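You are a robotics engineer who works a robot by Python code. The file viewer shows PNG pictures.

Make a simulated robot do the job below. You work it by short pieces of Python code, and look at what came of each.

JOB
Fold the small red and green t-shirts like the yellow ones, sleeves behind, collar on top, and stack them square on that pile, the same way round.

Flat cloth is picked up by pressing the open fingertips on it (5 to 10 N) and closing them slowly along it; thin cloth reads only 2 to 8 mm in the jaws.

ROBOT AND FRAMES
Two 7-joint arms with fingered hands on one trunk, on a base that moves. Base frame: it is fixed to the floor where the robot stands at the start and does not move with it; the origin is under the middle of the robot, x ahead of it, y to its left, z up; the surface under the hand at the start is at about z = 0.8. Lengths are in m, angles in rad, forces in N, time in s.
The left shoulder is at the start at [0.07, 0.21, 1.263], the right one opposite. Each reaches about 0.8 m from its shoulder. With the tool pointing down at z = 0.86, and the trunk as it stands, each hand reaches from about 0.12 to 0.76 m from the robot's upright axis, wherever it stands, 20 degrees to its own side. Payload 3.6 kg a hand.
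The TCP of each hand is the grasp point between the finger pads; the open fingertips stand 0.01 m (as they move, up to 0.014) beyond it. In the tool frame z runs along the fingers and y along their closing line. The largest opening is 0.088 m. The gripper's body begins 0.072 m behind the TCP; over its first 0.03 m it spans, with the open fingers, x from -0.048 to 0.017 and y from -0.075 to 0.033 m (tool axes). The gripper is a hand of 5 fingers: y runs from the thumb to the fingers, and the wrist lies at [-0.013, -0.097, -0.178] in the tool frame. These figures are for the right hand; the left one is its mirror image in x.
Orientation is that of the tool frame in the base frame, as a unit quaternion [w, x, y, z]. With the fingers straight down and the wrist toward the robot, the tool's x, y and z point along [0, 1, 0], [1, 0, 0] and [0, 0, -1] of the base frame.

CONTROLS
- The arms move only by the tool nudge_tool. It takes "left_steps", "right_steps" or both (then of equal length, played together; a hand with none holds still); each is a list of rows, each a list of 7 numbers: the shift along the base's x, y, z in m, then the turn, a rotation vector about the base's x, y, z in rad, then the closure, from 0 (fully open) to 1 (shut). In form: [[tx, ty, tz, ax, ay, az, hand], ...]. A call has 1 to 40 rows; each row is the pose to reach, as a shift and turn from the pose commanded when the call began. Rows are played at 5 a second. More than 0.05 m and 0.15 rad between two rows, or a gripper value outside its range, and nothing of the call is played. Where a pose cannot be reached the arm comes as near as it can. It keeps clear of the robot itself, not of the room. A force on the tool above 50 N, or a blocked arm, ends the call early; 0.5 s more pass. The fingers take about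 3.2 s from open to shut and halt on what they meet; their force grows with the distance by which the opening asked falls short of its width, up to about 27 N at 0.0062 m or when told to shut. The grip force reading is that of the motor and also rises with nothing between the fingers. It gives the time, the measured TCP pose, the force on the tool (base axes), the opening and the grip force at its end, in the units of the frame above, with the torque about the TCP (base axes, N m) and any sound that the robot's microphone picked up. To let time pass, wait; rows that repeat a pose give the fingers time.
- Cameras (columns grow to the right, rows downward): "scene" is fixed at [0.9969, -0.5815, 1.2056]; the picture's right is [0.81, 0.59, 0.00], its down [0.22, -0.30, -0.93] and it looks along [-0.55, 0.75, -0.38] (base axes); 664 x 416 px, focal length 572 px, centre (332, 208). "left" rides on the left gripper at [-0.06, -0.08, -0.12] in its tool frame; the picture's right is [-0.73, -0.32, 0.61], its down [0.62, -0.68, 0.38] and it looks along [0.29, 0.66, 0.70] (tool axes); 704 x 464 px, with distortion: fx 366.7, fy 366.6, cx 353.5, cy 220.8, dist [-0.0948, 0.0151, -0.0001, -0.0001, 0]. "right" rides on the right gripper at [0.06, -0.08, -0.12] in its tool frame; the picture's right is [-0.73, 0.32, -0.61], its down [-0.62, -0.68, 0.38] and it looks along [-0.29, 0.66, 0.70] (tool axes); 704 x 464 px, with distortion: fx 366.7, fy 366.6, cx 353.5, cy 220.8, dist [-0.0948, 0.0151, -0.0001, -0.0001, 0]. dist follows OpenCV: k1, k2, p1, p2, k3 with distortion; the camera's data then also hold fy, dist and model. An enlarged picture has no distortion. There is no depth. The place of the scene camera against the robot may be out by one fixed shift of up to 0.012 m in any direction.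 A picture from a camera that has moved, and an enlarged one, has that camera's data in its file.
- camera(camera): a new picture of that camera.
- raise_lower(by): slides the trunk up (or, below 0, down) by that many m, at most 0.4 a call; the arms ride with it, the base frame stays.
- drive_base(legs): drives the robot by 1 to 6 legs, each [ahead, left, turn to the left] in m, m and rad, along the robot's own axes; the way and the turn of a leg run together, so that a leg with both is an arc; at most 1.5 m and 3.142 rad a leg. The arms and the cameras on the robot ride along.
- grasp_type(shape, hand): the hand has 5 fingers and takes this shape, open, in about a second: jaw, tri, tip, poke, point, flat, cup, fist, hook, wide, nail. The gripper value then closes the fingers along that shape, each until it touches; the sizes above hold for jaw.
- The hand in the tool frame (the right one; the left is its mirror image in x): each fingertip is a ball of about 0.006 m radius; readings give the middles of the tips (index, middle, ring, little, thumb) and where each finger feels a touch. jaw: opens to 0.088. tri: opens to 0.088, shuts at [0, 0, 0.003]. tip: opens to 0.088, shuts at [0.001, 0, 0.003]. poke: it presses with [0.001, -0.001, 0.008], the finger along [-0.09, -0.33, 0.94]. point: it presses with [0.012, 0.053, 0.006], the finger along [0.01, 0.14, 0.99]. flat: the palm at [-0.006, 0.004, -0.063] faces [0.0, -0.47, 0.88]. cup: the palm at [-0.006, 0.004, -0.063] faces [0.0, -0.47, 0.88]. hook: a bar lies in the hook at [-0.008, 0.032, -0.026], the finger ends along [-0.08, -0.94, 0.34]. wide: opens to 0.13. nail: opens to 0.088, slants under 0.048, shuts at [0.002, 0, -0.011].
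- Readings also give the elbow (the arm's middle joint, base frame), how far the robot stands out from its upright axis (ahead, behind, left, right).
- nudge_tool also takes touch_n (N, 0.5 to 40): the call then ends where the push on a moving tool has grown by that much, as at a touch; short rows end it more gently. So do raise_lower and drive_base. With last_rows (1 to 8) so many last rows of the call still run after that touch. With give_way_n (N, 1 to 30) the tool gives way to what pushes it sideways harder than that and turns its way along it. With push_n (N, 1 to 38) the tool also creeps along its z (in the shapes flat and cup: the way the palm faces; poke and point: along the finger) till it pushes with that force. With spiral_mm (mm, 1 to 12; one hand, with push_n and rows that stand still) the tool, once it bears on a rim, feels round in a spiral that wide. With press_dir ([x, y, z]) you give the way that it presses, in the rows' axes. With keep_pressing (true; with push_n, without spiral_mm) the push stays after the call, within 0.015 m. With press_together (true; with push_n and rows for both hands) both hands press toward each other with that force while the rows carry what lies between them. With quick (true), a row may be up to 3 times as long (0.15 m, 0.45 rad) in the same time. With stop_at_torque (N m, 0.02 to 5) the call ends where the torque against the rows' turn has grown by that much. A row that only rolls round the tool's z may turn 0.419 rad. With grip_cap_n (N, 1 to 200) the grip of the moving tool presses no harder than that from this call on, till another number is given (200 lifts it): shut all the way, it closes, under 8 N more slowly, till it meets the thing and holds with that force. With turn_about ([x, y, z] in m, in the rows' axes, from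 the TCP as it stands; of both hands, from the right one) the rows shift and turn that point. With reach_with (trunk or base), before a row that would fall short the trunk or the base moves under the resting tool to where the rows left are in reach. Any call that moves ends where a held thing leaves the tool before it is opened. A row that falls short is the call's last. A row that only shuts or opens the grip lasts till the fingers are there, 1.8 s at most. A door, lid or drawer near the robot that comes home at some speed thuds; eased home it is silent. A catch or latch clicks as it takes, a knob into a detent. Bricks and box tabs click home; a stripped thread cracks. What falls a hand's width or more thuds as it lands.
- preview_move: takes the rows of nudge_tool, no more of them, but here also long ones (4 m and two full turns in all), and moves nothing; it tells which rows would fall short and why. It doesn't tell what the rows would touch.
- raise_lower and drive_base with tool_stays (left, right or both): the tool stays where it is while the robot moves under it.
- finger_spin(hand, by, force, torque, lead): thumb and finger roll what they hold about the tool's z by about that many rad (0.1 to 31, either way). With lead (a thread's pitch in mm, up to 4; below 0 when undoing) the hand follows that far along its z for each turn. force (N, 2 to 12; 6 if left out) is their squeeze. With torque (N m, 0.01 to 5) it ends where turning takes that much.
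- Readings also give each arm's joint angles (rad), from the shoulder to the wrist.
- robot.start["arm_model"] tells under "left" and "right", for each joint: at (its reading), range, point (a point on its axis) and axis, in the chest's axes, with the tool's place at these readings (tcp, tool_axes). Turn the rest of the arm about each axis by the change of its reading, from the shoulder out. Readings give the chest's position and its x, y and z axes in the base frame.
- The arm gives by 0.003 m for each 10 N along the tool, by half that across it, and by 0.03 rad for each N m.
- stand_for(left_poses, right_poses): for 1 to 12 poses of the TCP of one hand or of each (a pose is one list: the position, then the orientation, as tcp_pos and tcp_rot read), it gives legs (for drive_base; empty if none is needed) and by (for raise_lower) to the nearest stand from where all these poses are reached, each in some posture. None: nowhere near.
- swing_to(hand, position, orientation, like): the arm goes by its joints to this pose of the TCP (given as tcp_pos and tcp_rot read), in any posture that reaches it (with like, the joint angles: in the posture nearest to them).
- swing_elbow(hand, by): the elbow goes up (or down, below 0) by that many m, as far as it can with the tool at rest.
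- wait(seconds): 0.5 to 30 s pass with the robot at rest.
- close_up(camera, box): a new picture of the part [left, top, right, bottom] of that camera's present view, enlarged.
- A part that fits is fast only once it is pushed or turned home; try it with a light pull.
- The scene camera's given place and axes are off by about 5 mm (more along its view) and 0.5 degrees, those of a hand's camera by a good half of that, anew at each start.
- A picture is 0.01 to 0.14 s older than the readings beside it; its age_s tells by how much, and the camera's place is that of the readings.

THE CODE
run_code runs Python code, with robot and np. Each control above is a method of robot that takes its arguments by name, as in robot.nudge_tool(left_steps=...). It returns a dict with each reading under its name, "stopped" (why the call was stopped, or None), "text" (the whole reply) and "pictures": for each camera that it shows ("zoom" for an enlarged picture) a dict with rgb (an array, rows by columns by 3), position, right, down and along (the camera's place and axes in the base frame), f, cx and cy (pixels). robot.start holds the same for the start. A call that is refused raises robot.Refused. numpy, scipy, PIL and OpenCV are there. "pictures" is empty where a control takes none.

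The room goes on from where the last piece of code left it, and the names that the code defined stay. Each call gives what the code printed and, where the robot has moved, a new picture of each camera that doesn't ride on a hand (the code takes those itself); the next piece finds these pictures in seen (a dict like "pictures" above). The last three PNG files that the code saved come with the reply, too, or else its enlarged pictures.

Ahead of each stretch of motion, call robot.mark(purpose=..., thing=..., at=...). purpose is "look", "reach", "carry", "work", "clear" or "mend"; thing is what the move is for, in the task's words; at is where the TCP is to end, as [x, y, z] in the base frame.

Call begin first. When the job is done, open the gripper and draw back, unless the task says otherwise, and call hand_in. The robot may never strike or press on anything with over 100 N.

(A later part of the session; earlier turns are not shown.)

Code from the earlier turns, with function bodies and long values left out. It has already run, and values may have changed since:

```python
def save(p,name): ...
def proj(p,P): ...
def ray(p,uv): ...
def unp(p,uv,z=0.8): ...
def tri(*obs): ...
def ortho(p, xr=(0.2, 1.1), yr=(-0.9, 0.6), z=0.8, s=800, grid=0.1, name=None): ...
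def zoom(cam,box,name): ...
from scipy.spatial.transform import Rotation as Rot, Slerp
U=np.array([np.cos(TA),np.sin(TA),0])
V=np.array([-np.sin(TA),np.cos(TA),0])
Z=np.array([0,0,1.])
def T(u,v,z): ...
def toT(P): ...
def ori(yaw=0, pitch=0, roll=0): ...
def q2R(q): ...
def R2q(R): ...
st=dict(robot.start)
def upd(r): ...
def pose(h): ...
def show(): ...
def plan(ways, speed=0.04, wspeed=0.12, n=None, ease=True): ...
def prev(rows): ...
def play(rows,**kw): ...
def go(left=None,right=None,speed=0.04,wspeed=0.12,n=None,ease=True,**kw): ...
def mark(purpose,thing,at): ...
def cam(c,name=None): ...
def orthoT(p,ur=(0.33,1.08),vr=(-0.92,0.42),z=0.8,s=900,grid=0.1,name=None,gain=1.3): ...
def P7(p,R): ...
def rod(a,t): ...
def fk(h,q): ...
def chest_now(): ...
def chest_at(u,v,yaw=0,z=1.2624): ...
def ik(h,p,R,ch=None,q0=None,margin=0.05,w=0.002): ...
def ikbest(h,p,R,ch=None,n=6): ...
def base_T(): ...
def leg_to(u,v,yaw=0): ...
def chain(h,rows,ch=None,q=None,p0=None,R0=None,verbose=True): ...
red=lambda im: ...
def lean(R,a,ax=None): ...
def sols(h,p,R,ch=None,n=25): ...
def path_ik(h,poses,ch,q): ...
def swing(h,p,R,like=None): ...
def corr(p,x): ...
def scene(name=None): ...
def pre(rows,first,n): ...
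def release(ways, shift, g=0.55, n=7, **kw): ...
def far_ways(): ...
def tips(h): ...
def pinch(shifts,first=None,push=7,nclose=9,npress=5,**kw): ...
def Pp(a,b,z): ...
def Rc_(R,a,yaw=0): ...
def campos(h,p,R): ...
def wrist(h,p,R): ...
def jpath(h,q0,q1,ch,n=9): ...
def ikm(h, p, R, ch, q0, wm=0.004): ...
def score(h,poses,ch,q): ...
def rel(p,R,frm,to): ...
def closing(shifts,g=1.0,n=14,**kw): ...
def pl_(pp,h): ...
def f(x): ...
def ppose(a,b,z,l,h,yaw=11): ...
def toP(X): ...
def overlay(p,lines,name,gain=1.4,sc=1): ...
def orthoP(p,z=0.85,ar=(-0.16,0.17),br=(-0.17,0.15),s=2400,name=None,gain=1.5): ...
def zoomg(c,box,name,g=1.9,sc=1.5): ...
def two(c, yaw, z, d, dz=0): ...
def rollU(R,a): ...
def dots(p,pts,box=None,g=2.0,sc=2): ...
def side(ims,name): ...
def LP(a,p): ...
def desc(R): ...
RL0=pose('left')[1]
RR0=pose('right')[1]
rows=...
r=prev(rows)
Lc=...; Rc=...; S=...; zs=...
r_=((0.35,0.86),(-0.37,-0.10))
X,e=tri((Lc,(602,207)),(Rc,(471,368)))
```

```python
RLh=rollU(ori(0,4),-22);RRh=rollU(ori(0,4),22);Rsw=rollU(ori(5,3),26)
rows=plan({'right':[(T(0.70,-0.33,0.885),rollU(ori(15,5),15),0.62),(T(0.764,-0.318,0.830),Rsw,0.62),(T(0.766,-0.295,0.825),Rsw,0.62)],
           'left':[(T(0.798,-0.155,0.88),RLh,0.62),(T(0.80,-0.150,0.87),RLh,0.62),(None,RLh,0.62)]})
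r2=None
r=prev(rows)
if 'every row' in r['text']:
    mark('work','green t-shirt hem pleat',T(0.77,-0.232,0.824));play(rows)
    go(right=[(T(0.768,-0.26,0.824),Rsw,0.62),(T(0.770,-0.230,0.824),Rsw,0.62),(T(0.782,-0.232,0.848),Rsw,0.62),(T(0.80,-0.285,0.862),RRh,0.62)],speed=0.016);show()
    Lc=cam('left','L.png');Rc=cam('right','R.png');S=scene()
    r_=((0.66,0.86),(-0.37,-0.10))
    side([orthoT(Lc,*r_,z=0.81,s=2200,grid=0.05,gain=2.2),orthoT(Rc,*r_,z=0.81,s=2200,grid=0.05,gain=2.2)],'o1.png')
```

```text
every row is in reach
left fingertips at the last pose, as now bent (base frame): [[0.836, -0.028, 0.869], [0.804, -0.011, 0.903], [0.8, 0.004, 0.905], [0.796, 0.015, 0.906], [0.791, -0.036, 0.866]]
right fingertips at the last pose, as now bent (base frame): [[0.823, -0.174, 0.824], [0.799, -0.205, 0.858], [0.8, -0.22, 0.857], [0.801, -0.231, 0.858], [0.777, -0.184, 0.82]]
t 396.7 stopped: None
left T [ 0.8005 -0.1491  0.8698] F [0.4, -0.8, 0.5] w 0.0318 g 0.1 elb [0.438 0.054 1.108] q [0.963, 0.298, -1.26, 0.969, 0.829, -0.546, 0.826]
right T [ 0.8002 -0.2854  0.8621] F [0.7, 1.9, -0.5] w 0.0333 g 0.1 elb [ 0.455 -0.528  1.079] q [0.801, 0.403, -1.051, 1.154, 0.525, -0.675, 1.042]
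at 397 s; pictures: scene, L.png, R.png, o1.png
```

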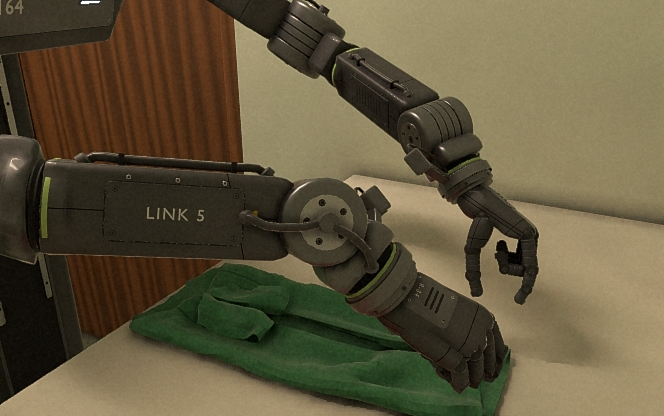

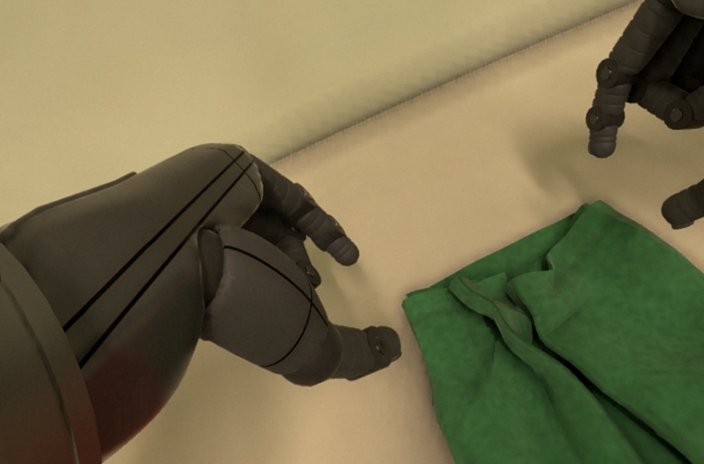

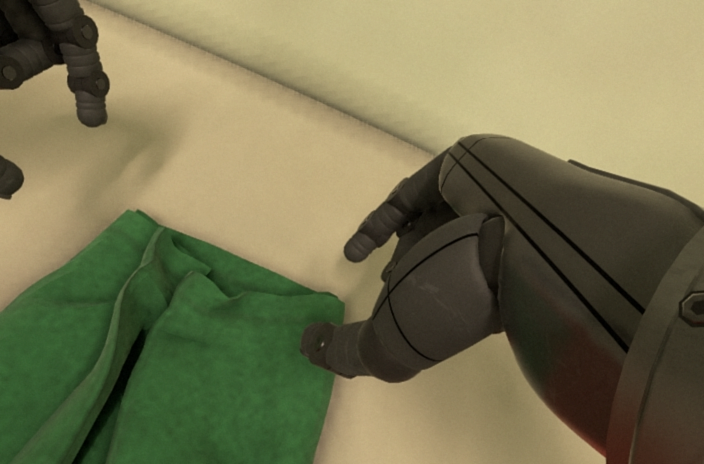

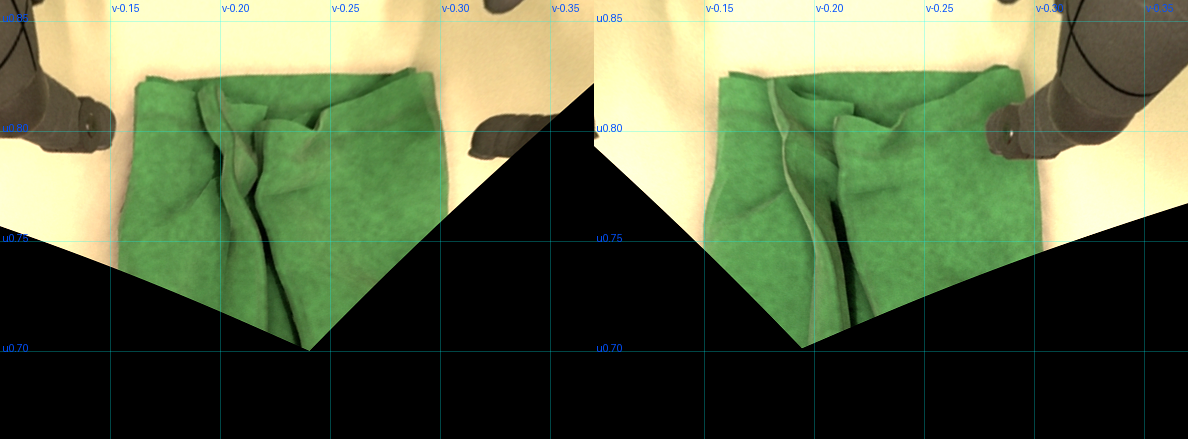

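```python
RLh=rollU(ori(0,3),-22);RRh=rollU(ori(0,3),22)
ch=chest_now()
for h,v_,R_ in(('left',-0.172,RLh),('right',-0.286,RRh)):
    E,M,a,b,Q=score(h,[(T(0.805,v_,0.81),R_),(T(0.72,v_,0.91),lean(R_,-8)),(T(0.62,v_,0.975),lean(R_,-15)),(T(0.53,v_,0.92),lean(R_,-20)),(T(0.466,v_,0.85),lean(R_,-20))],ch,np.array(st[h+'_joint angles']));print(h,E,M,a,b,np.round(Q,2))
rows=plan({'left':[(T(0.804,-0.168,0.846),RLh,0.64),(T(0.804,-0.172,0.827),RLh,0.64)],'right':[(T(0.804,-0.287,0.843),RRh,0.64),(T(0.804,-0.286,0.827),RRh,0.64)]},speed=0.02)
r=prev(rows)
if 'every row' in r['text']:
    mark('reach','green t-shirt hem',T(0.804,-0.286,0.81));play(rows)
    r=pinch({'left':np.zeros(3),'right':np.zeros(3)},first={'left':T(0,0,-0.014),'right':T(0,0,-0.014)},push=6,nclose=8,press_dir=[0,0,-1])
    show();print(tips('left')[[0,4]],tips('right')[[0,4]])
    Lc=cam('left');Rc=cam('right');S=scene();side([dots(Lc,[],(230,130,600,464)),dots(Rc,[],(100,130,470,464))],'d.png')
    orthoT(S,(0.35,0.86),(-0.40,-0.05),z=0.81,s=1300,grid=0.05,gain=1.5,name='o1.png')
```

```text
left 0.00019316068615590705 0.26800098207783485 -0.029210871145687736 0.12501784115011588 [[ 0.94  0.02 -1.19  0.45  1.1  -0.38  0.39]
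 [ 0.58  0.38 -0.86  1.57  0.32 -0.84  0.93]
 [ 0.34  0.53 -0.8   2.13  0.1  -1.05  1.07]
 [-0.05  0.6  -0.81  2.25 -0.33 -0.84  1.19]
 [-0.33  0.57 -0.76  2.13 -0.68 -0.6   1.36]]
right 4.250599732432757e-05 0.2128465017873724 -0.6336404343918038 -0.49312773371050184 [[ 0.81  0.29 -1.09  0.86  0.64 -0.49  0.9 ]
 [ 0.56  0.57 -0.91  1.71  0.22 -0.88  1.22]
 [ 0.35  0.69 -0.87  2.23 -0.03 -1.13  1.35]
 [ 0.03  0.73 -0.97  2.3  -0.54 -1.04  1.54]
 [-0.16  0.71 -1.06  2.15 -0.91 -0.94  1.78]]
every row is in reach
left fingertips at the last pose, as now bent (base frame): [[0.843, -0.051, 0.825], [0.812, -0.033, 0.86], [0.807, -0.018, 0.863], [0.803, -0.007, 0.863], [0.798, -0.058, 0.823]]
right fingertips at the last pose, as now bent (base frame): [[0.86, -0.161, 0.825], [0.835, -0.187, 0.861], [0.834, -0.203, 0.862], [0.835, -0.213, 0.864], [0.814, -0.167, 0.823]]
t 404.1 stopped: None
left T [ 0.803  -0.1735  0.8109] F [-1.3, -1.2, 6.3] w 0.0072 g 26.9 elb [ 0.446 -0.021  1.098] q [0.939, 0.051, -1.248, 0.511, 1.077, -0.374, 0.476]
right T [ 0.8038 -0.2856  0.811 ] F [0.9, 1.2, 6.2] w 0.0063 g 27.3 elb [ 0.458 -0.495  1.072] q [0.799, 0.297, -1.073, 0.876, 0.621, -0.494, 0.901]
[[ 0.8105 -0.1749  0.8103]
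 [ 0.799  -0.1756  0.8106]] [[ 0.8114 -0.2838  0.81  ]
 [ 0.7981 -0.2823  0.8105]]
at 404 s; pictures: scene, d.png, o1.png
```

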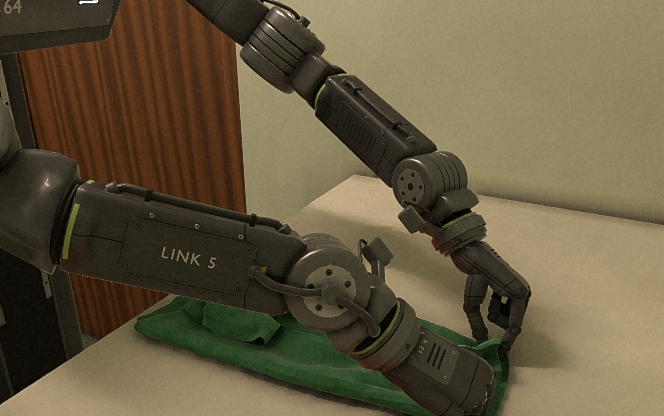

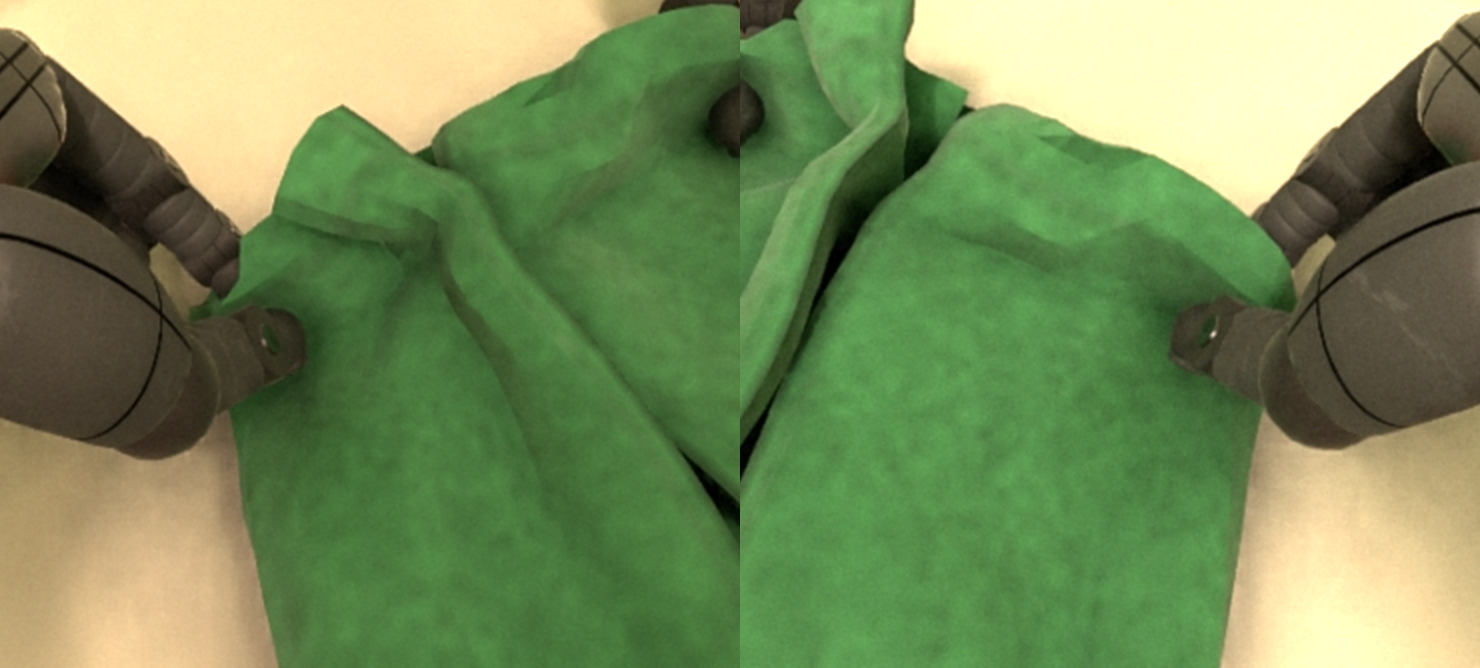

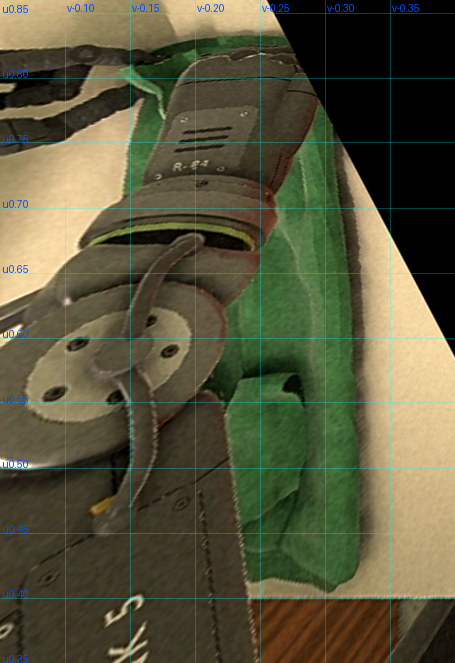

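```python
RL0=pose('left')[1];RR0=pose('right')[1]
def hw(u,z,l,c,d=0.058): return (T(u,c+d,z),lean(RL0,-l),1),(T(u,c-d,z),lean(RR0,-l),1)
W=[hw(0.785,0.852,3,-0.23,0.057),hw(0.715,0.925,9,-0.232),hw(0.625,0.972,15,-0.234)]
rows=plan({'left':[w[0] for w in W],'right':[w[1] for w in W]},speed=0.022,wspeed=0.07)
r=prev(rows)
if 'every row' in r['text']:
    mark('work','green t-shirt hem fold',T(0.625,-0.292,0.972));play(rows);show()
    Lc=cam('left','L.png');Rc=cam('right','R.png');S=scene()
```

```text
every row is in reach
left fingertips at the last pose, as now bent (base frame): [[0.653, -0.082, 0.971], [0.625, -0.059, 1.011], [0.622, -0.045, 1.01], [0.619, -0.034, 1.009], [0.64, -0.085, 0.968]]
right fingertips at the last pose, as now bent (base frame): [[0.668, -0.195, 0.969], [0.65, -0.225, 1.008], [0.65, -0.24, 1.008], [0.65, -0.251, 1.008], [0.655, -0.196, 0.966]]
t 408.1 stopped: None
left T [ 0.6249 -0.1753  0.97  ] F [1.0, -1.0, 0.5] w 0.0069 g 27.0 elb [0.331 0.151 1.067] q [0.593, 0.668, -1.098, 2.107, 0.07, -1.012, 1.365]
right T [ 0.625  -0.2921  0.9687] F [1.3, 2.0, -1.8] w 0.0051 g 27.1 elb [ 0.352 -0.628  1.054] q [0.386, 0.733, -0.909, 2.21, -0.026, -1.1, 1.391]
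at 408 s; pictures: scene, L.png, R.png
```

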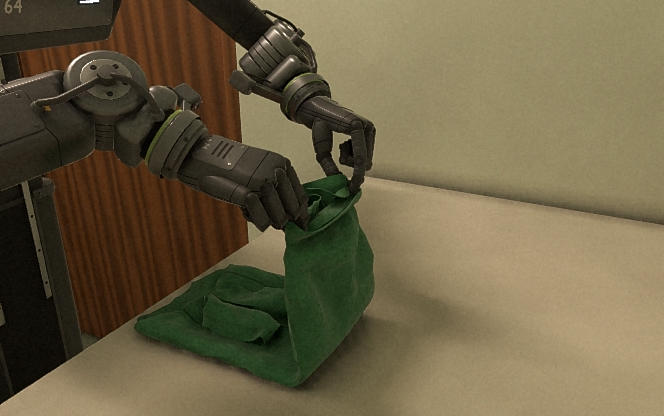

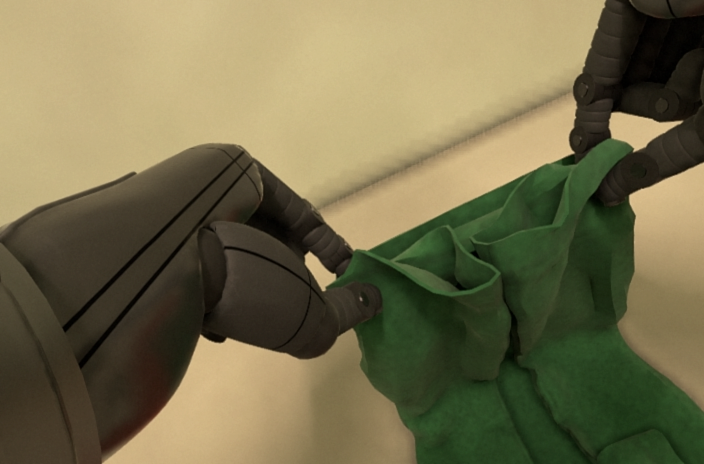

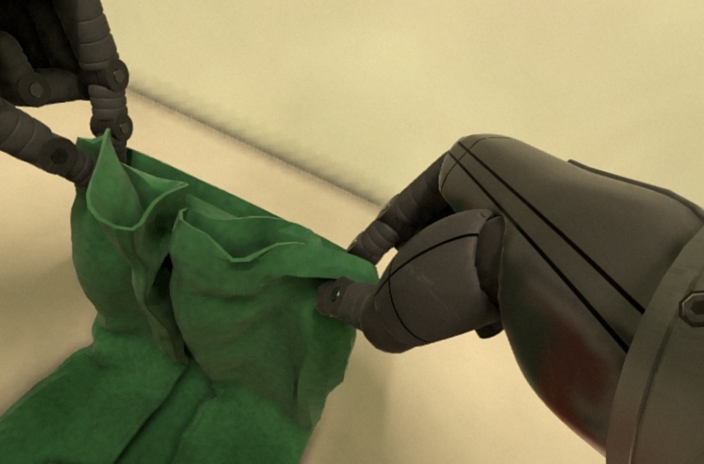

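```python
W=[hw(0.555,0.942,19,-0.236),hw(0.497,0.888,22,-0.237),hw(0.478,0.856,23,-0.237)]
rows=plan({'left':[w[0] for w in W],'right':[w[1] for w in W]},speed=0.02,wspeed=0.07)
r=prev(rows)
if 'every row' in r['text']:
    mark('work','green t-shirt hem fold',T(0.478,-0.295,0.856));play(rows);show()
    Lc=cam('left','L.png');Rc=cam('right','R.png');S=scene()
    r_=((0.35,0.70),(-0.37,-0.10))
    side([orthoT(S,*r_,z=0.815,s=1500,grid=0.05,gain=1.5),orthoT(Lc,*r_,z=0.825,s=1500,grid=0.05,gain=2.2),orthoT(Rc,*r_,z=0.825,s=1500,grid=0.05,gain=2.2)],'o1.png')
```

```text
every row is in reach
left fingertips at the last pose, as now bent (base frame): [[0.508, -0.108, 0.857], [0.475, -0.085, 0.894], [0.471, -0.071, 0.893], [0.469, -0.06, 0.892], [0.495, -0.11, 0.853]]
right fingertips at the last pose, as now bent (base frame): [[0.523, -0.219, 0.857], [0.499, -0.25, 0.893], [0.499, -0.265, 0.892], [0.501, -0.276, 0.892], [0.511, -0.221, 0.853]]
t 412.1 stopped: None
left T [ 0.4785 -0.1786  0.8557] F [0.9, -1.2, 0.9] w 0.0066 g 26.9 elb [0.195 0.153 1.027] q [0.04, 0.726, -1.194, 2.101, -0.85, -0.845, 1.773]
right T [ 0.478  -0.2952  0.8562] F [1.1, 1.9, -2.2] w 0.0051 g 27.0 elb [ 0.221 -0.639  1.03 ] q [-0.154, 0.737, -1.045, 2.142, -0.963, -0.906, 1.829]
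at 412 s; pictures: scene, L.png, R.png, o1.png
```

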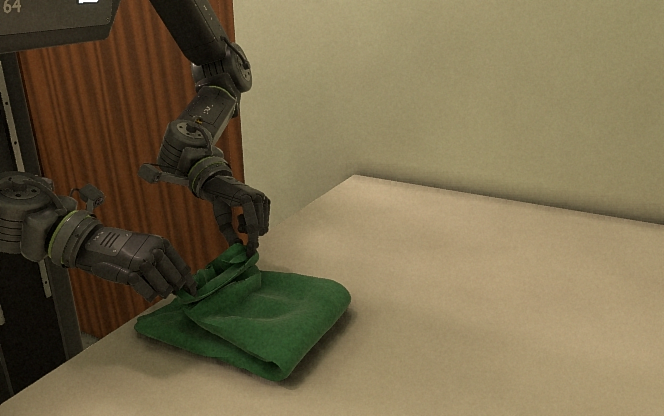

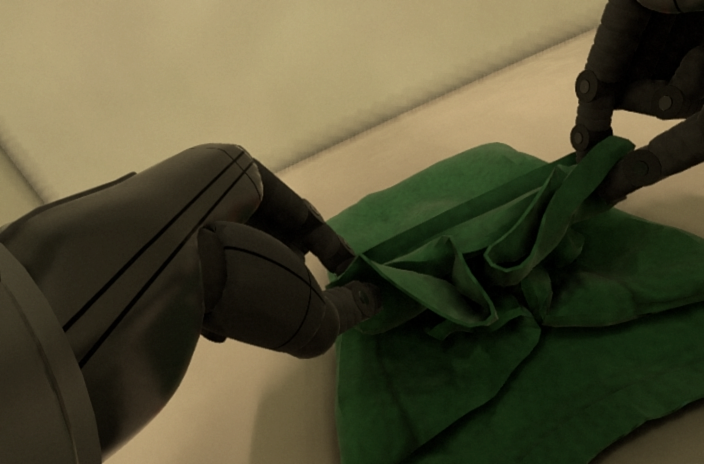

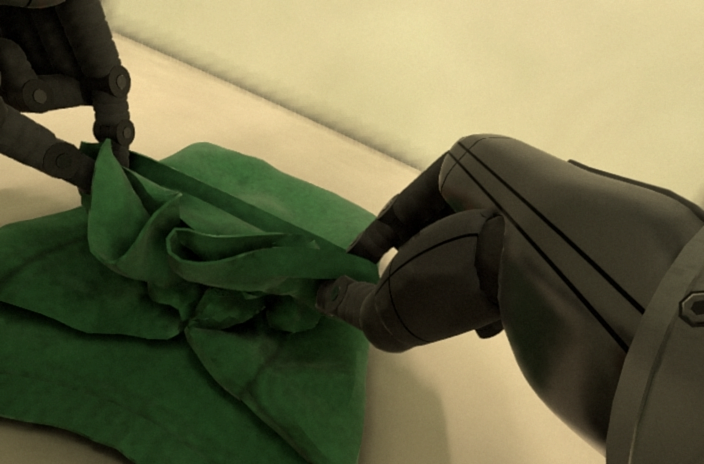

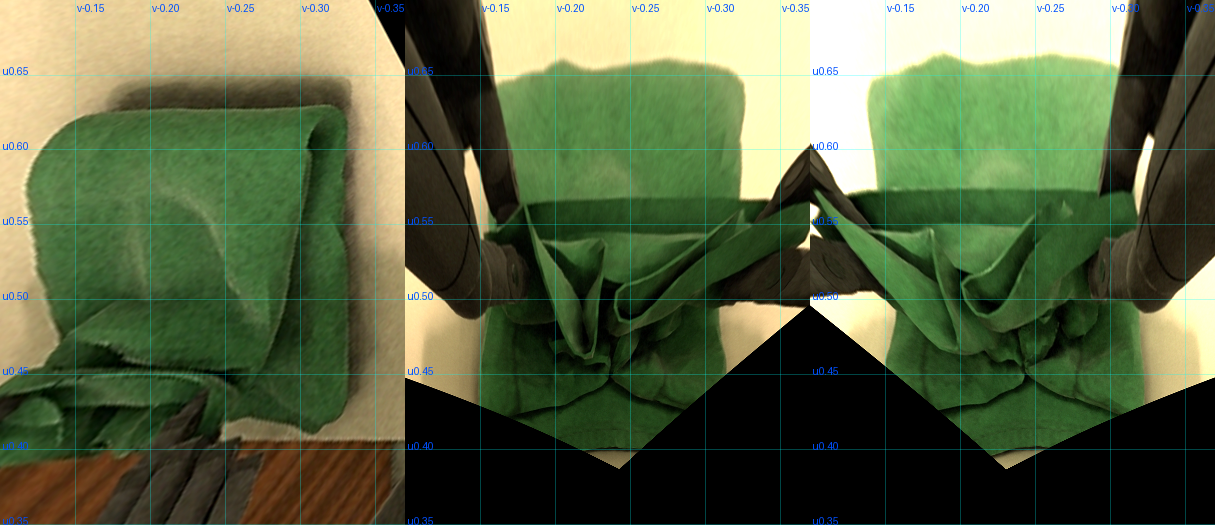

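```python
RL1=pose('left')[1];RR1=pose('right')[1]
rows=release({'left':[(T(0.440,-0.168,0.866),None,0.55),(T(0.44,-0.15,0.90),None,0.5),(T(0.48,-0.15,0.93),lean(RL1,12),0.5)],
              'right':[(T(0.440,-0.306,0.866),None,0.55),(T(0.44,-0.324,0.90),None,0.5),(T(0.48,-0.324,0.93),lean(RR1,12),0.5)]},
             {'left':T(-0.016,0.003,0.0),'right':T(-0.016,-0.003,0.0)},g=0.6,n=7,speed=0.02)
r=prev(rows)
if 'every row' in r['text']:
    mark('clear','green t-shirt hem',T(0.48,-0.324,0.93));play(rows);show()
    Lc=cam('left','L.png');Rc=cam('right','R.png');S=scene()
    zs=zoomg('scene',[100,230,400,416],'zs.png',g=1.6,sc=1.3)
```

```text
every row is in reach
left fingertips at the last pose, as now bent (base frame): [[0.505, -0.079, 0.93], [0.48, -0.056, 0.972], [0.477, -0.041, 0.971], [0.474, -0.031, 0.971], [0.493, -0.081, 0.929]]
right fingertips at the last pose, as now bent (base frame): [[0.53, -0.247, 0.929], [0.514, -0.277, 0.97], [0.514, -0.292, 0.97], [0.515, -0.303, 0.97], [0.517, -0.249, 0.928]]
t 415.4 stopped: None
left T [ 0.48   -0.1502  0.9303] F [0.0, -1.0, 0.7] w 0.0438 g 0.1 elb [0.227 0.194 1.066] q [0.202, 0.887, -1.127, 2.428, -0.257, -1.054, 1.515]
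right T [ 0.4805 -0.3244  0.9298] F [0.6, 1.3, -2.1] w 0.0423 g 0.1 elb [ 0.254 -0.68   1.069] q [-0.051, 0.927, -0.956, 2.491, -0.4, -1.101, 1.592]
at 415 s; pictures: scene, L.png, R.png, zs.png
```

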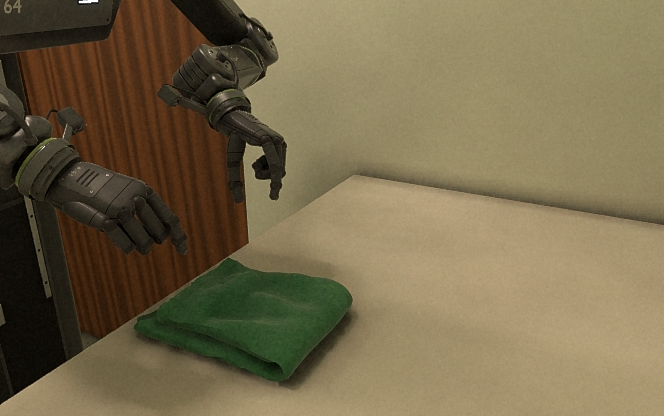

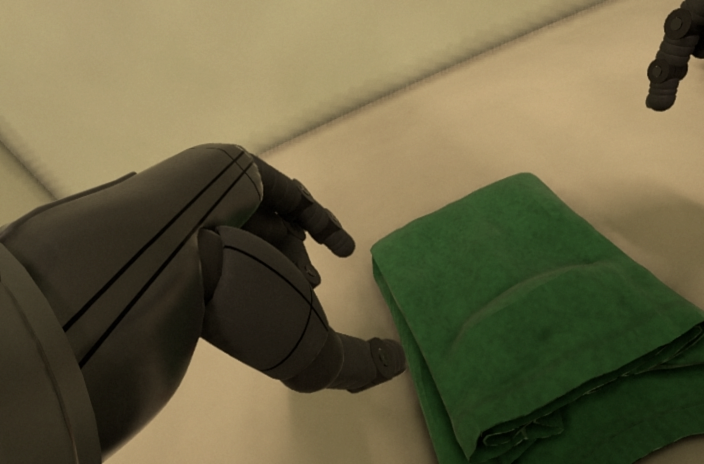

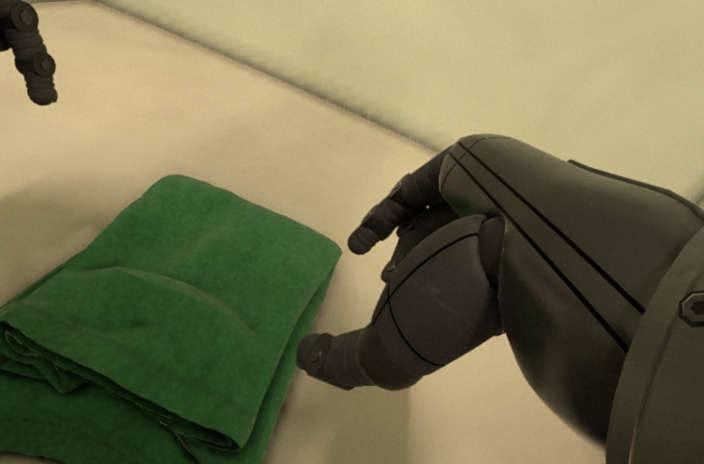

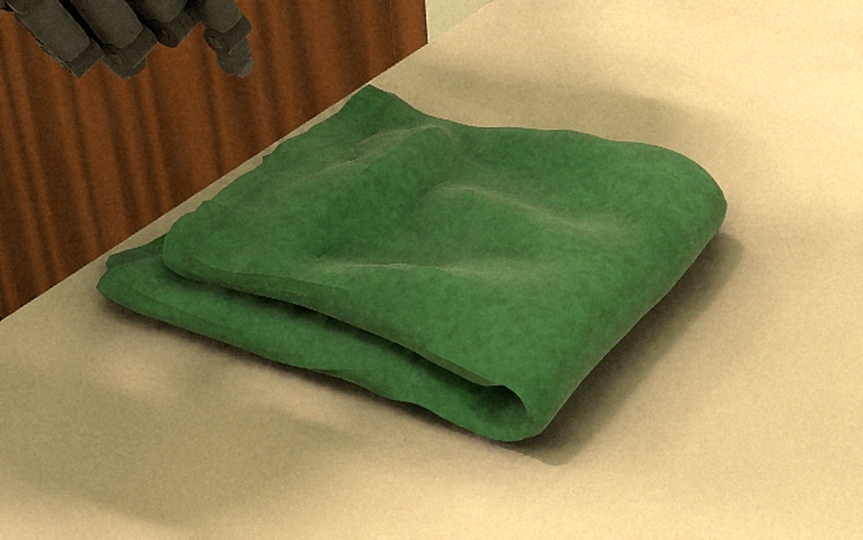

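```python
r_=((0.35,0.70),(-0.37,-0.10))
side([orthoT(S,*r_,z=0.815,s=1500,grid=0.05,gain=1.5),orthoT(Lc,*r_,z=0.83,s=1500,grid=0.05,gain=2.2),orthoT(Rc,*r_,z=0.83,s=1500,grid=0.05,gain=2.2)],'o1.png')
X,e=tri((Lc,(468,461)),(zs,(368,85)));print('hem L',toT(X),e)
X,e=tri((Rc,(241,448)),(zs,(168,240)));print('hem R',toT(X),e)
X,e=tri((Rc,(130,275)),(Lc,(545,272)));print('bump',toT(X),e)
print('R shoulder',toT(unp(zs,(98,290),0.806)[0]),'fold R',toT(unp(zs,(540,430),0.808)[0]),'fold L',toT(unp(zs,(726,205),0.82)[0]))
```

```text
hem L [ 0.4352 -0.1605  0.835 ] [np.float64(0.00018881505898980588), np.float64(0.00018881505898981854)]
hem R [ 0.4451 -0.3099  0.8327] [np.float64(0.002591965777578409), np.float64(0.00259196577757838)]
bump [ 0.4728 -0.2306  0.892 ] [np.float64(0.003168248190996731), np.float64(0.003168248190996628)]
R shoulder [ 0.4144 -0.3193  0.806 ] fold R [ 0.627 -0.312  0.808] fold L [ 0.6266 -0.1577  0.82  ]
at 415 s; pictures: o1.png
```

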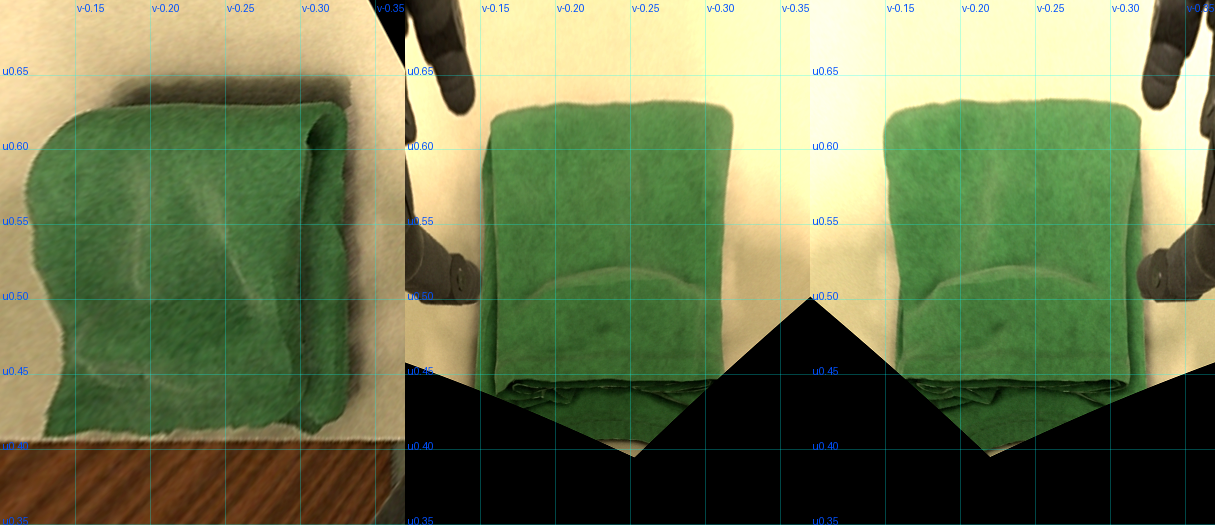

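```python
RLp=rollU(ori(0,0),-20);RRp=rollU(ori(0,0),20)
rows=plan({'left':[(T(0.484,-0.176,0.862),RLp,0.7),(T(0.482,-0.180,0.829),RLp,0.7)],'right':[(T(0.486,-0.294,0.862),RRp,0.7),(T(0.484,-0.290,0.829),RRp,0.7)]},speed=0.02)
r=prev(rows)
if 'every row' in r['text']:
    mark('reach','green t-shirt hem',T(0.484,-0.29,0.829));play(rows);show()
    mark('work','green t-shirt hem',T(0.462,-0.29,0.829))
    go(left=[(T(0.460,-0.180,0.829),RLp,0.7)],right=[(T(0.461,-0.290,0.829),RRp,0.7)],speed=0.007);show()
    Lc=cam('left');Rc=cam('right');S=scene();side([dots(Lc,[],(200,100,704,464),sc=1),dots(Rc,[],(0,100,504,464),sc=1)],'d.png')
    zs=zoomg('scene',[100,230,400,416],'zs.png',g=1.6,sc=1.3)
    print('R shoulder',toT(unp(zs,(98,290),0.806)[0]))
    r_=((0.35,0.70),(-0.37,-0.10))
    side([orthoT(S,*r_,z=0.815,s=1500,grid=0.05,gain=1.5),orthoT(Lc,*r_,z=0.83,s=1500,grid=0.05,gain=2.2),orthoT(Rc,*r_,z=0.83,s=1500,grid=0.05,gain=2.2)],'o1.png')
```

```text
every row is in reach
left fingertips at the last pose, as now bent (base frame): [[0.531, -0.105, 0.825], [0.497, -0.088, 0.863], [0.493, -0.073, 0.866], [0.489, -0.063, 0.867], [0.474, -0.112, 0.825]]
right fingertips at the last pose, as now bent (base frame): [[0.548, -0.211, 0.826], [0.521, -0.236, 0.863], [0.52, -0.252, 0.865], [0.521, -0.263, 0.866], [0.493, -0.22, 0.826]]
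t 417.5 stopped: None
left T [ 0.4823 -0.1802  0.8289] F [0.7, -0.6, 0.8] w 0.0252 g 0.1 elb [0.252 0.151 1.032] q [0.265, 0.696, -1.206, 2.096, -0.058, -1.007, 1.431]
right T [ 0.4843 -0.29    0.8291] F [1.2, 0.6, -0.6] w 0.024 g 0.1 elb [ 0.274 -0.631  1.027] q [0.063, 0.721, -1.035, 2.157, -0.171, -1.061, 1.491]
t 419.0 stopped: None
left T [ 0.4599 -0.1799  0.829 ] F [1.1, -0.9, -0.1] w 0.0252 g 0.0 elb [0.24  0.156 1.033] q [0.225, 0.723, -1.23, 2.143, -0.12, -1.023, 1.47]
right T [ 0.4612 -0.2895  0.8285] F [2.0, 0.5, -0.8] w 0.024 g 0.0 elb [ 0.26  -0.634  1.027] q [0.007, 0.728, -1.044, 2.196, -0.222, -1.077, 1.51]
R shoulder [ 0.4144 -0.3193  0.806 ]
at 419 s; pictures: scene, d.png, zs.png, o1.png
```

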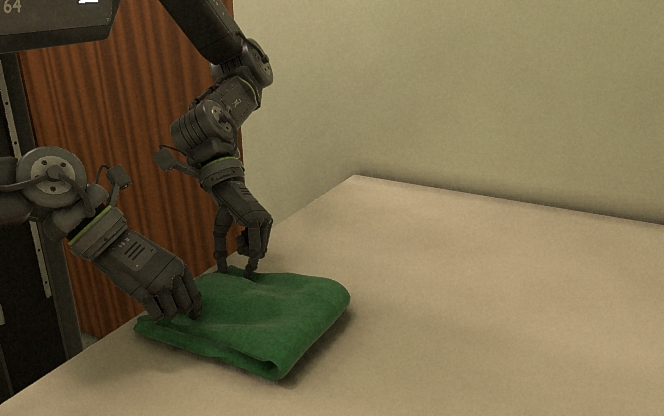

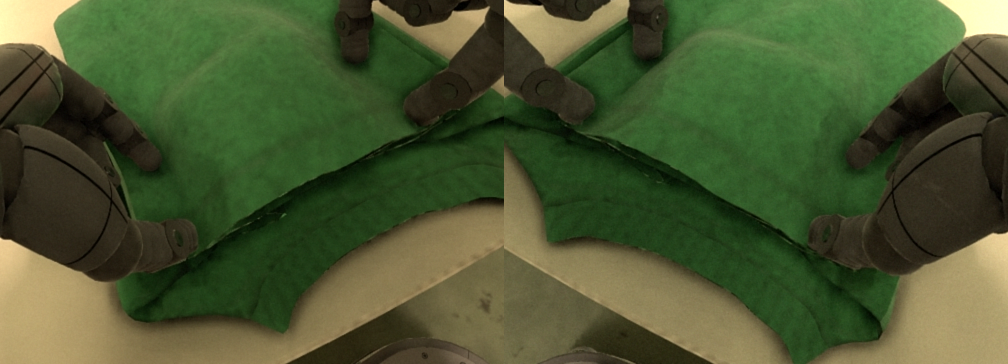

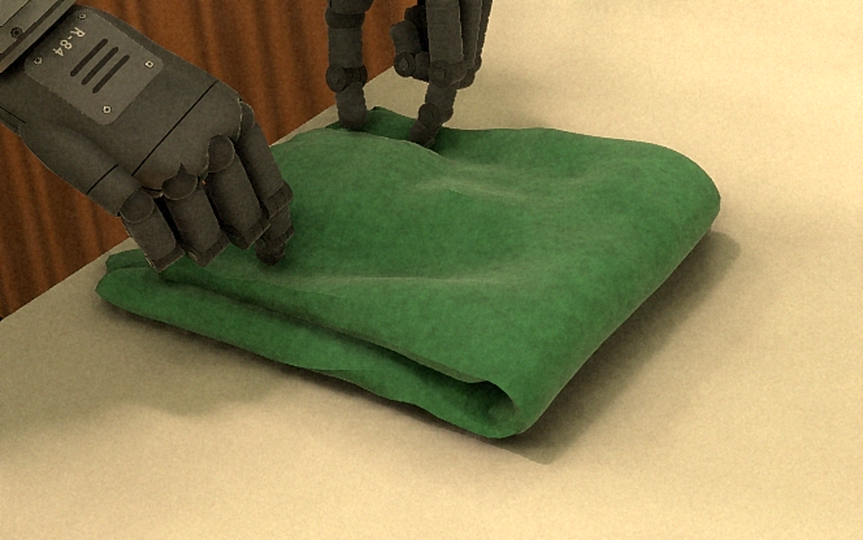

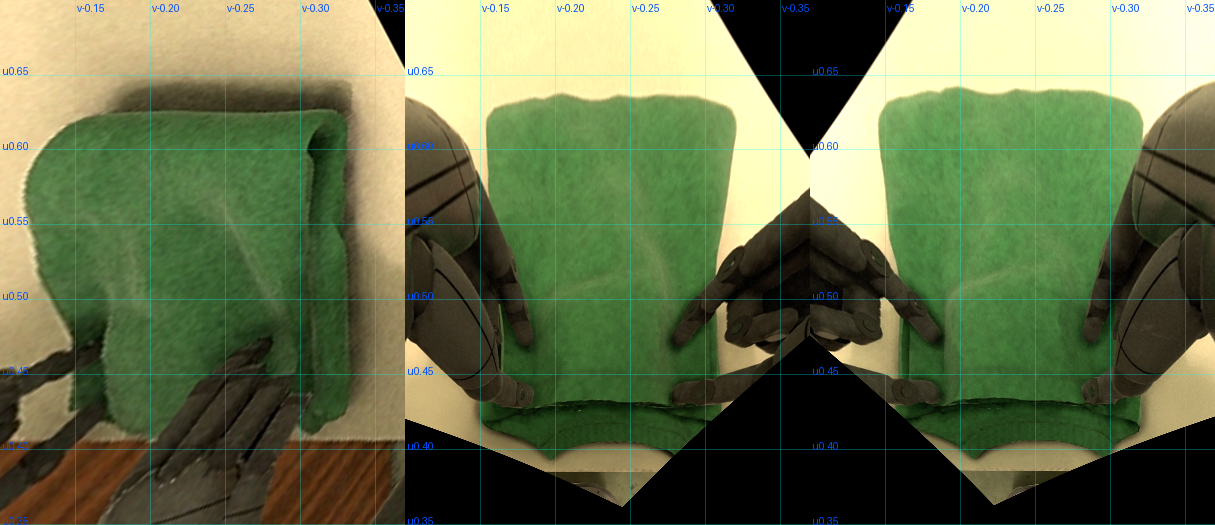

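```python
RLq=rollU(ori(0,-9),-20);RRq=rollU(ori(0,-9),20)
full=plan({'left':[(T(0.446,-0.180,0.829),RLp,0.7),(T(0.446,-0.18,0.82),RLq,0.7),(T(0.388,-0.238,0.82),RLq,0.7)],'right':[(T(0.446,-0.290,0.829),RRp,0.7),(T(0.446,-0.29,0.82),RRq,0.7),(T(0.388,-0.348,0.82),RRq,0.7)]},speed=0.012)
r=prev(full)
if 'every row' in r['text']:
    mark('work','green t-shirt hem',T(0.446,-0.29,0.82))
    go(left=[(T(0.447,-0.180,0.828),RLp,0.7),(T(0.446,-0.18,0.823),RLq,0.7)],right=[(T(0.447,-0.290,0.828),RRp,0.7),(T(0.446,-0.29,0.823),RRq,0.7)],speed=0.007,wspeed=0.06);show();print(tips('left')[[0,4]],tips('right')[[0,4]])
    Lc=cam('left');Rc=cam('right');S=scene()
    r_=((0.35,0.70),(-0.37,-0.10))
    side([orthoT(S,*r_,z=0.815,s=1500,grid=0.05,gain=1.5),orthoT(Lc,*r_,z=0.82,s=1500,grid=0.05,gain=2.2),orthoT(Rc,*r_,z=0.82,s=1500,grid=0.05,gain=2.2)],'o1.png')
```

```text
every row is in reach
left fingertips at the last pose, as now bent (base frame): [[0.438, -0.178, 0.813], [0.419, -0.158, 0.855], [0.415, -0.143, 0.857], [0.413, -0.133, 0.859], [0.398, -0.182, 0.82]]
right fingertips at the last pose, as now bent (base frame): [[0.453, -0.283, 0.814], [0.44, -0.307, 0.855], [0.441, -0.323, 0.857], [0.442, -0.334, 0.859], [0.414, -0.291, 0.82]]
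t 420.7 stopped: None
left T [ 0.4454 -0.18    0.8231] F [0.4, -0.8, 0.7] w 0.0252 g 0.0 elb [0.253 0.159 1.039] q [0.283, 0.731, -1.241, 2.138, 0.113, -1.051, 1.386]
right T [ 0.4455 -0.2906  0.8232] F [2.2, 0.1, -0.3] w 0.0243 g 0.0 elb [ 0.271 -0.639  1.034] q [0.049, 0.756, -1.047, 2.201, -0.014, -1.084, 1.436]
[[ 0.4646 -0.1824  0.8162]
 [ 0.4252 -0.1791  0.8225]] [[ 0.4638 -0.2883  0.8165]
 [ 0.4253 -0.2899  0.823 ]]
at 421 s; pictures: scene, o1.png
```

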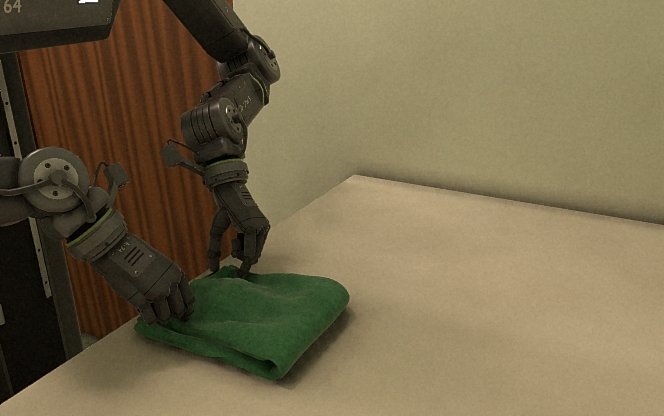

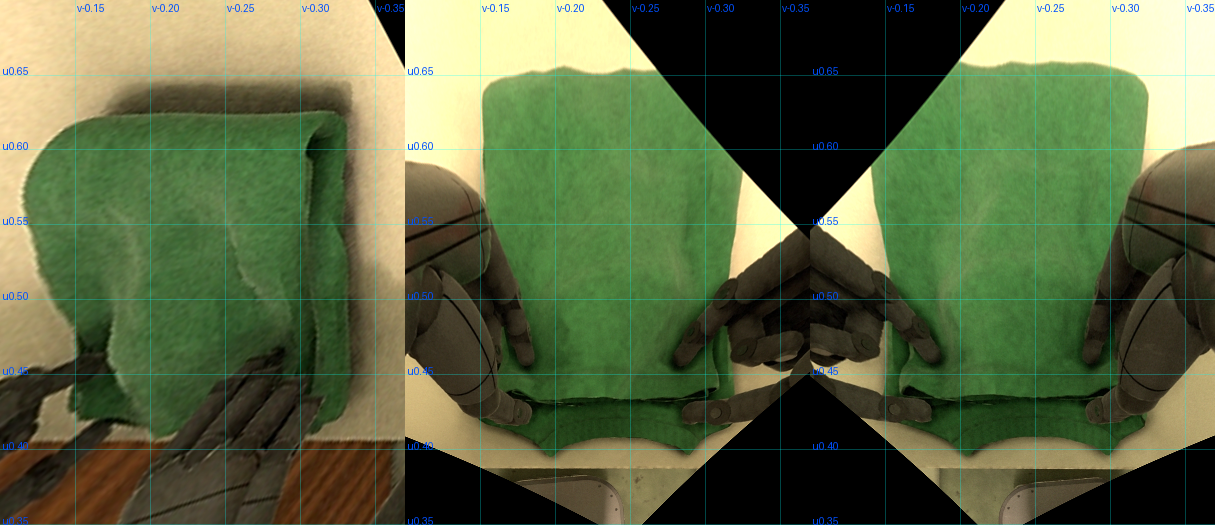

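```python
mark('reach','green t-shirt',T(0.512,-0.298,0.817))
go(left=[(T(0.452,-0.176,0.848),RLq,0.66),(T(0.503,-0.173,0.856),RLp,0.56),(T(0.512,-0.175,0.828),RLp,0.56)],right=[(T(0.452,-0.294,0.848),RRq,0.66),(T(0.503,-0.298,0.856),RRp,0.56),(T(0.512,-0.296,0.828),RRp,0.56)],speed=0.02);show()
go(left=[(T(0.512,-0.175,0.814),RLp,0.56)],right=[(T(0.512,-0.296,0.814),RRp,0.56)],speed=0.003,ease=False,touch_n=3);show();print(tips('left')[[0,4]],tips('right')[[0,4]])
```

```text
t 422.8 stopped: None
left T [ 0.5117 -0.1747  0.8277] F [0.6, -0.7, 0.4] w 0.0372 g 0.0 elb [0.27  0.149 1.036] q [0.335, 0.682, -1.194, 2.025, 0.035, -0.969, 1.396]
right T [ 0.5117 -0.2958  0.8278] F [0.9, 0.7, -0.5] w 0.0384 g 0.1 elb [ 0.288 -0.63   1.03 ] q [0.12, 0.721, -1.004, 2.101, -0.072, -1.026, 1.447]
t 424.4 stopped: stopped in row 5 (left hand): the force on the tool changed by as much as was asked; the commanded pose now lies on the row's line, as far along as the tool got
left T [ 0.5123 -0.1753  0.8192] F [0.3, -0.2, 2.6] w 0.0387 g 0.1 elb [0.266 0.146 1.033] q [0.318, 0.674, -1.192, 1.995, 0.003, -0.935, 1.403]
right T [ 0.5119 -0.2958  0.8199] F [0.9, 1.1, 1.9] w 0.0351 g 0.1 elb [ 0.285 -0.628  1.028] q [0.106, 0.712, -1.002, 2.073, -0.094, -0.993, 1.454]
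[[ 0.5365 -0.1764  0.8175]
 [ 0.4871 -0.1767  0.8169]] [[ 0.5371 -0.2941  0.8153]
 [ 0.4857 -0.2946  0.8171]]
at 424 s; pictures: scene
```

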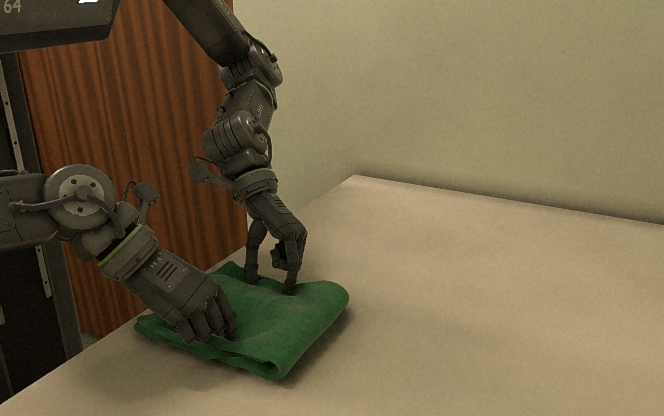

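```python
pl,_=pose('left');pr,_=pose('right');d=T(-0.074,-0.058,0)
rows=plan({'left':[(pl+d-Z*0.0003,None,None)],'right':[(pr+d-Z*0.0003,None,None)]},speed=0.008)
r=prev(rows)
if 'every row' in r['text']:
    mark('carry','green t-shirt',pr+d);play(rows);show()
    Lc=cam('left');Rc=cam('right');S=scene();side([dots(Lc,[],(200,100,704,464),sc=1),dots(Rc,[],(0,100,504,464),sc=1)],'d.png')
    r_=((0.28,0.63),(-0.43,-0.16))
    side([orthoT(S,*r_,z=0.815,s=1500,grid=0.05,gain=1.5),orthoT(Lc,*r_,z=0.82,s=1500,grid=0.05,gain=2.2),orthoT(Rc,*r_,z=0.82,s=1500,grid=0.05,gain=2.2)],'o1.png')
```

```text
every row is in reach
left fingertips at the last pose, as now bent (base frame): [[0.493, -0.164, 0.816], [0.462, -0.147, 0.854], [0.457, -0.132, 0.855], [0.454, -0.122, 0.857], [0.443, -0.171, 0.816]]
right fingertips at the last pose, as now bent (base frame): [[0.51, -0.281, 0.815], [0.485, -0.306, 0.854], [0.484, -0.322, 0.856], [0.485, -0.333, 0.857], [0.459, -0.289, 0.816]]
t 428.1 stopped: None
left T [ 0.4386 -0.2332  0.8195] F [0.8, 0.3, 2.0] w 0.036 g 0.0 elb [0.231 0.111 1.003] q [0.159, 0.557, -1.265, 2.086, -0.248, -1.1, 1.468]
right T [ 0.4384 -0.3537  0.8198] F [1.3, 1.3, 0.6] w 0.024 g 0.5 elb [ 0.232 -0.683  1.072] q [-0.164, 0.932, -0.948, 2.241, -0.29, -0.897, 1.606]
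at 428 s; pictures: scene, d.png, o1.png
```

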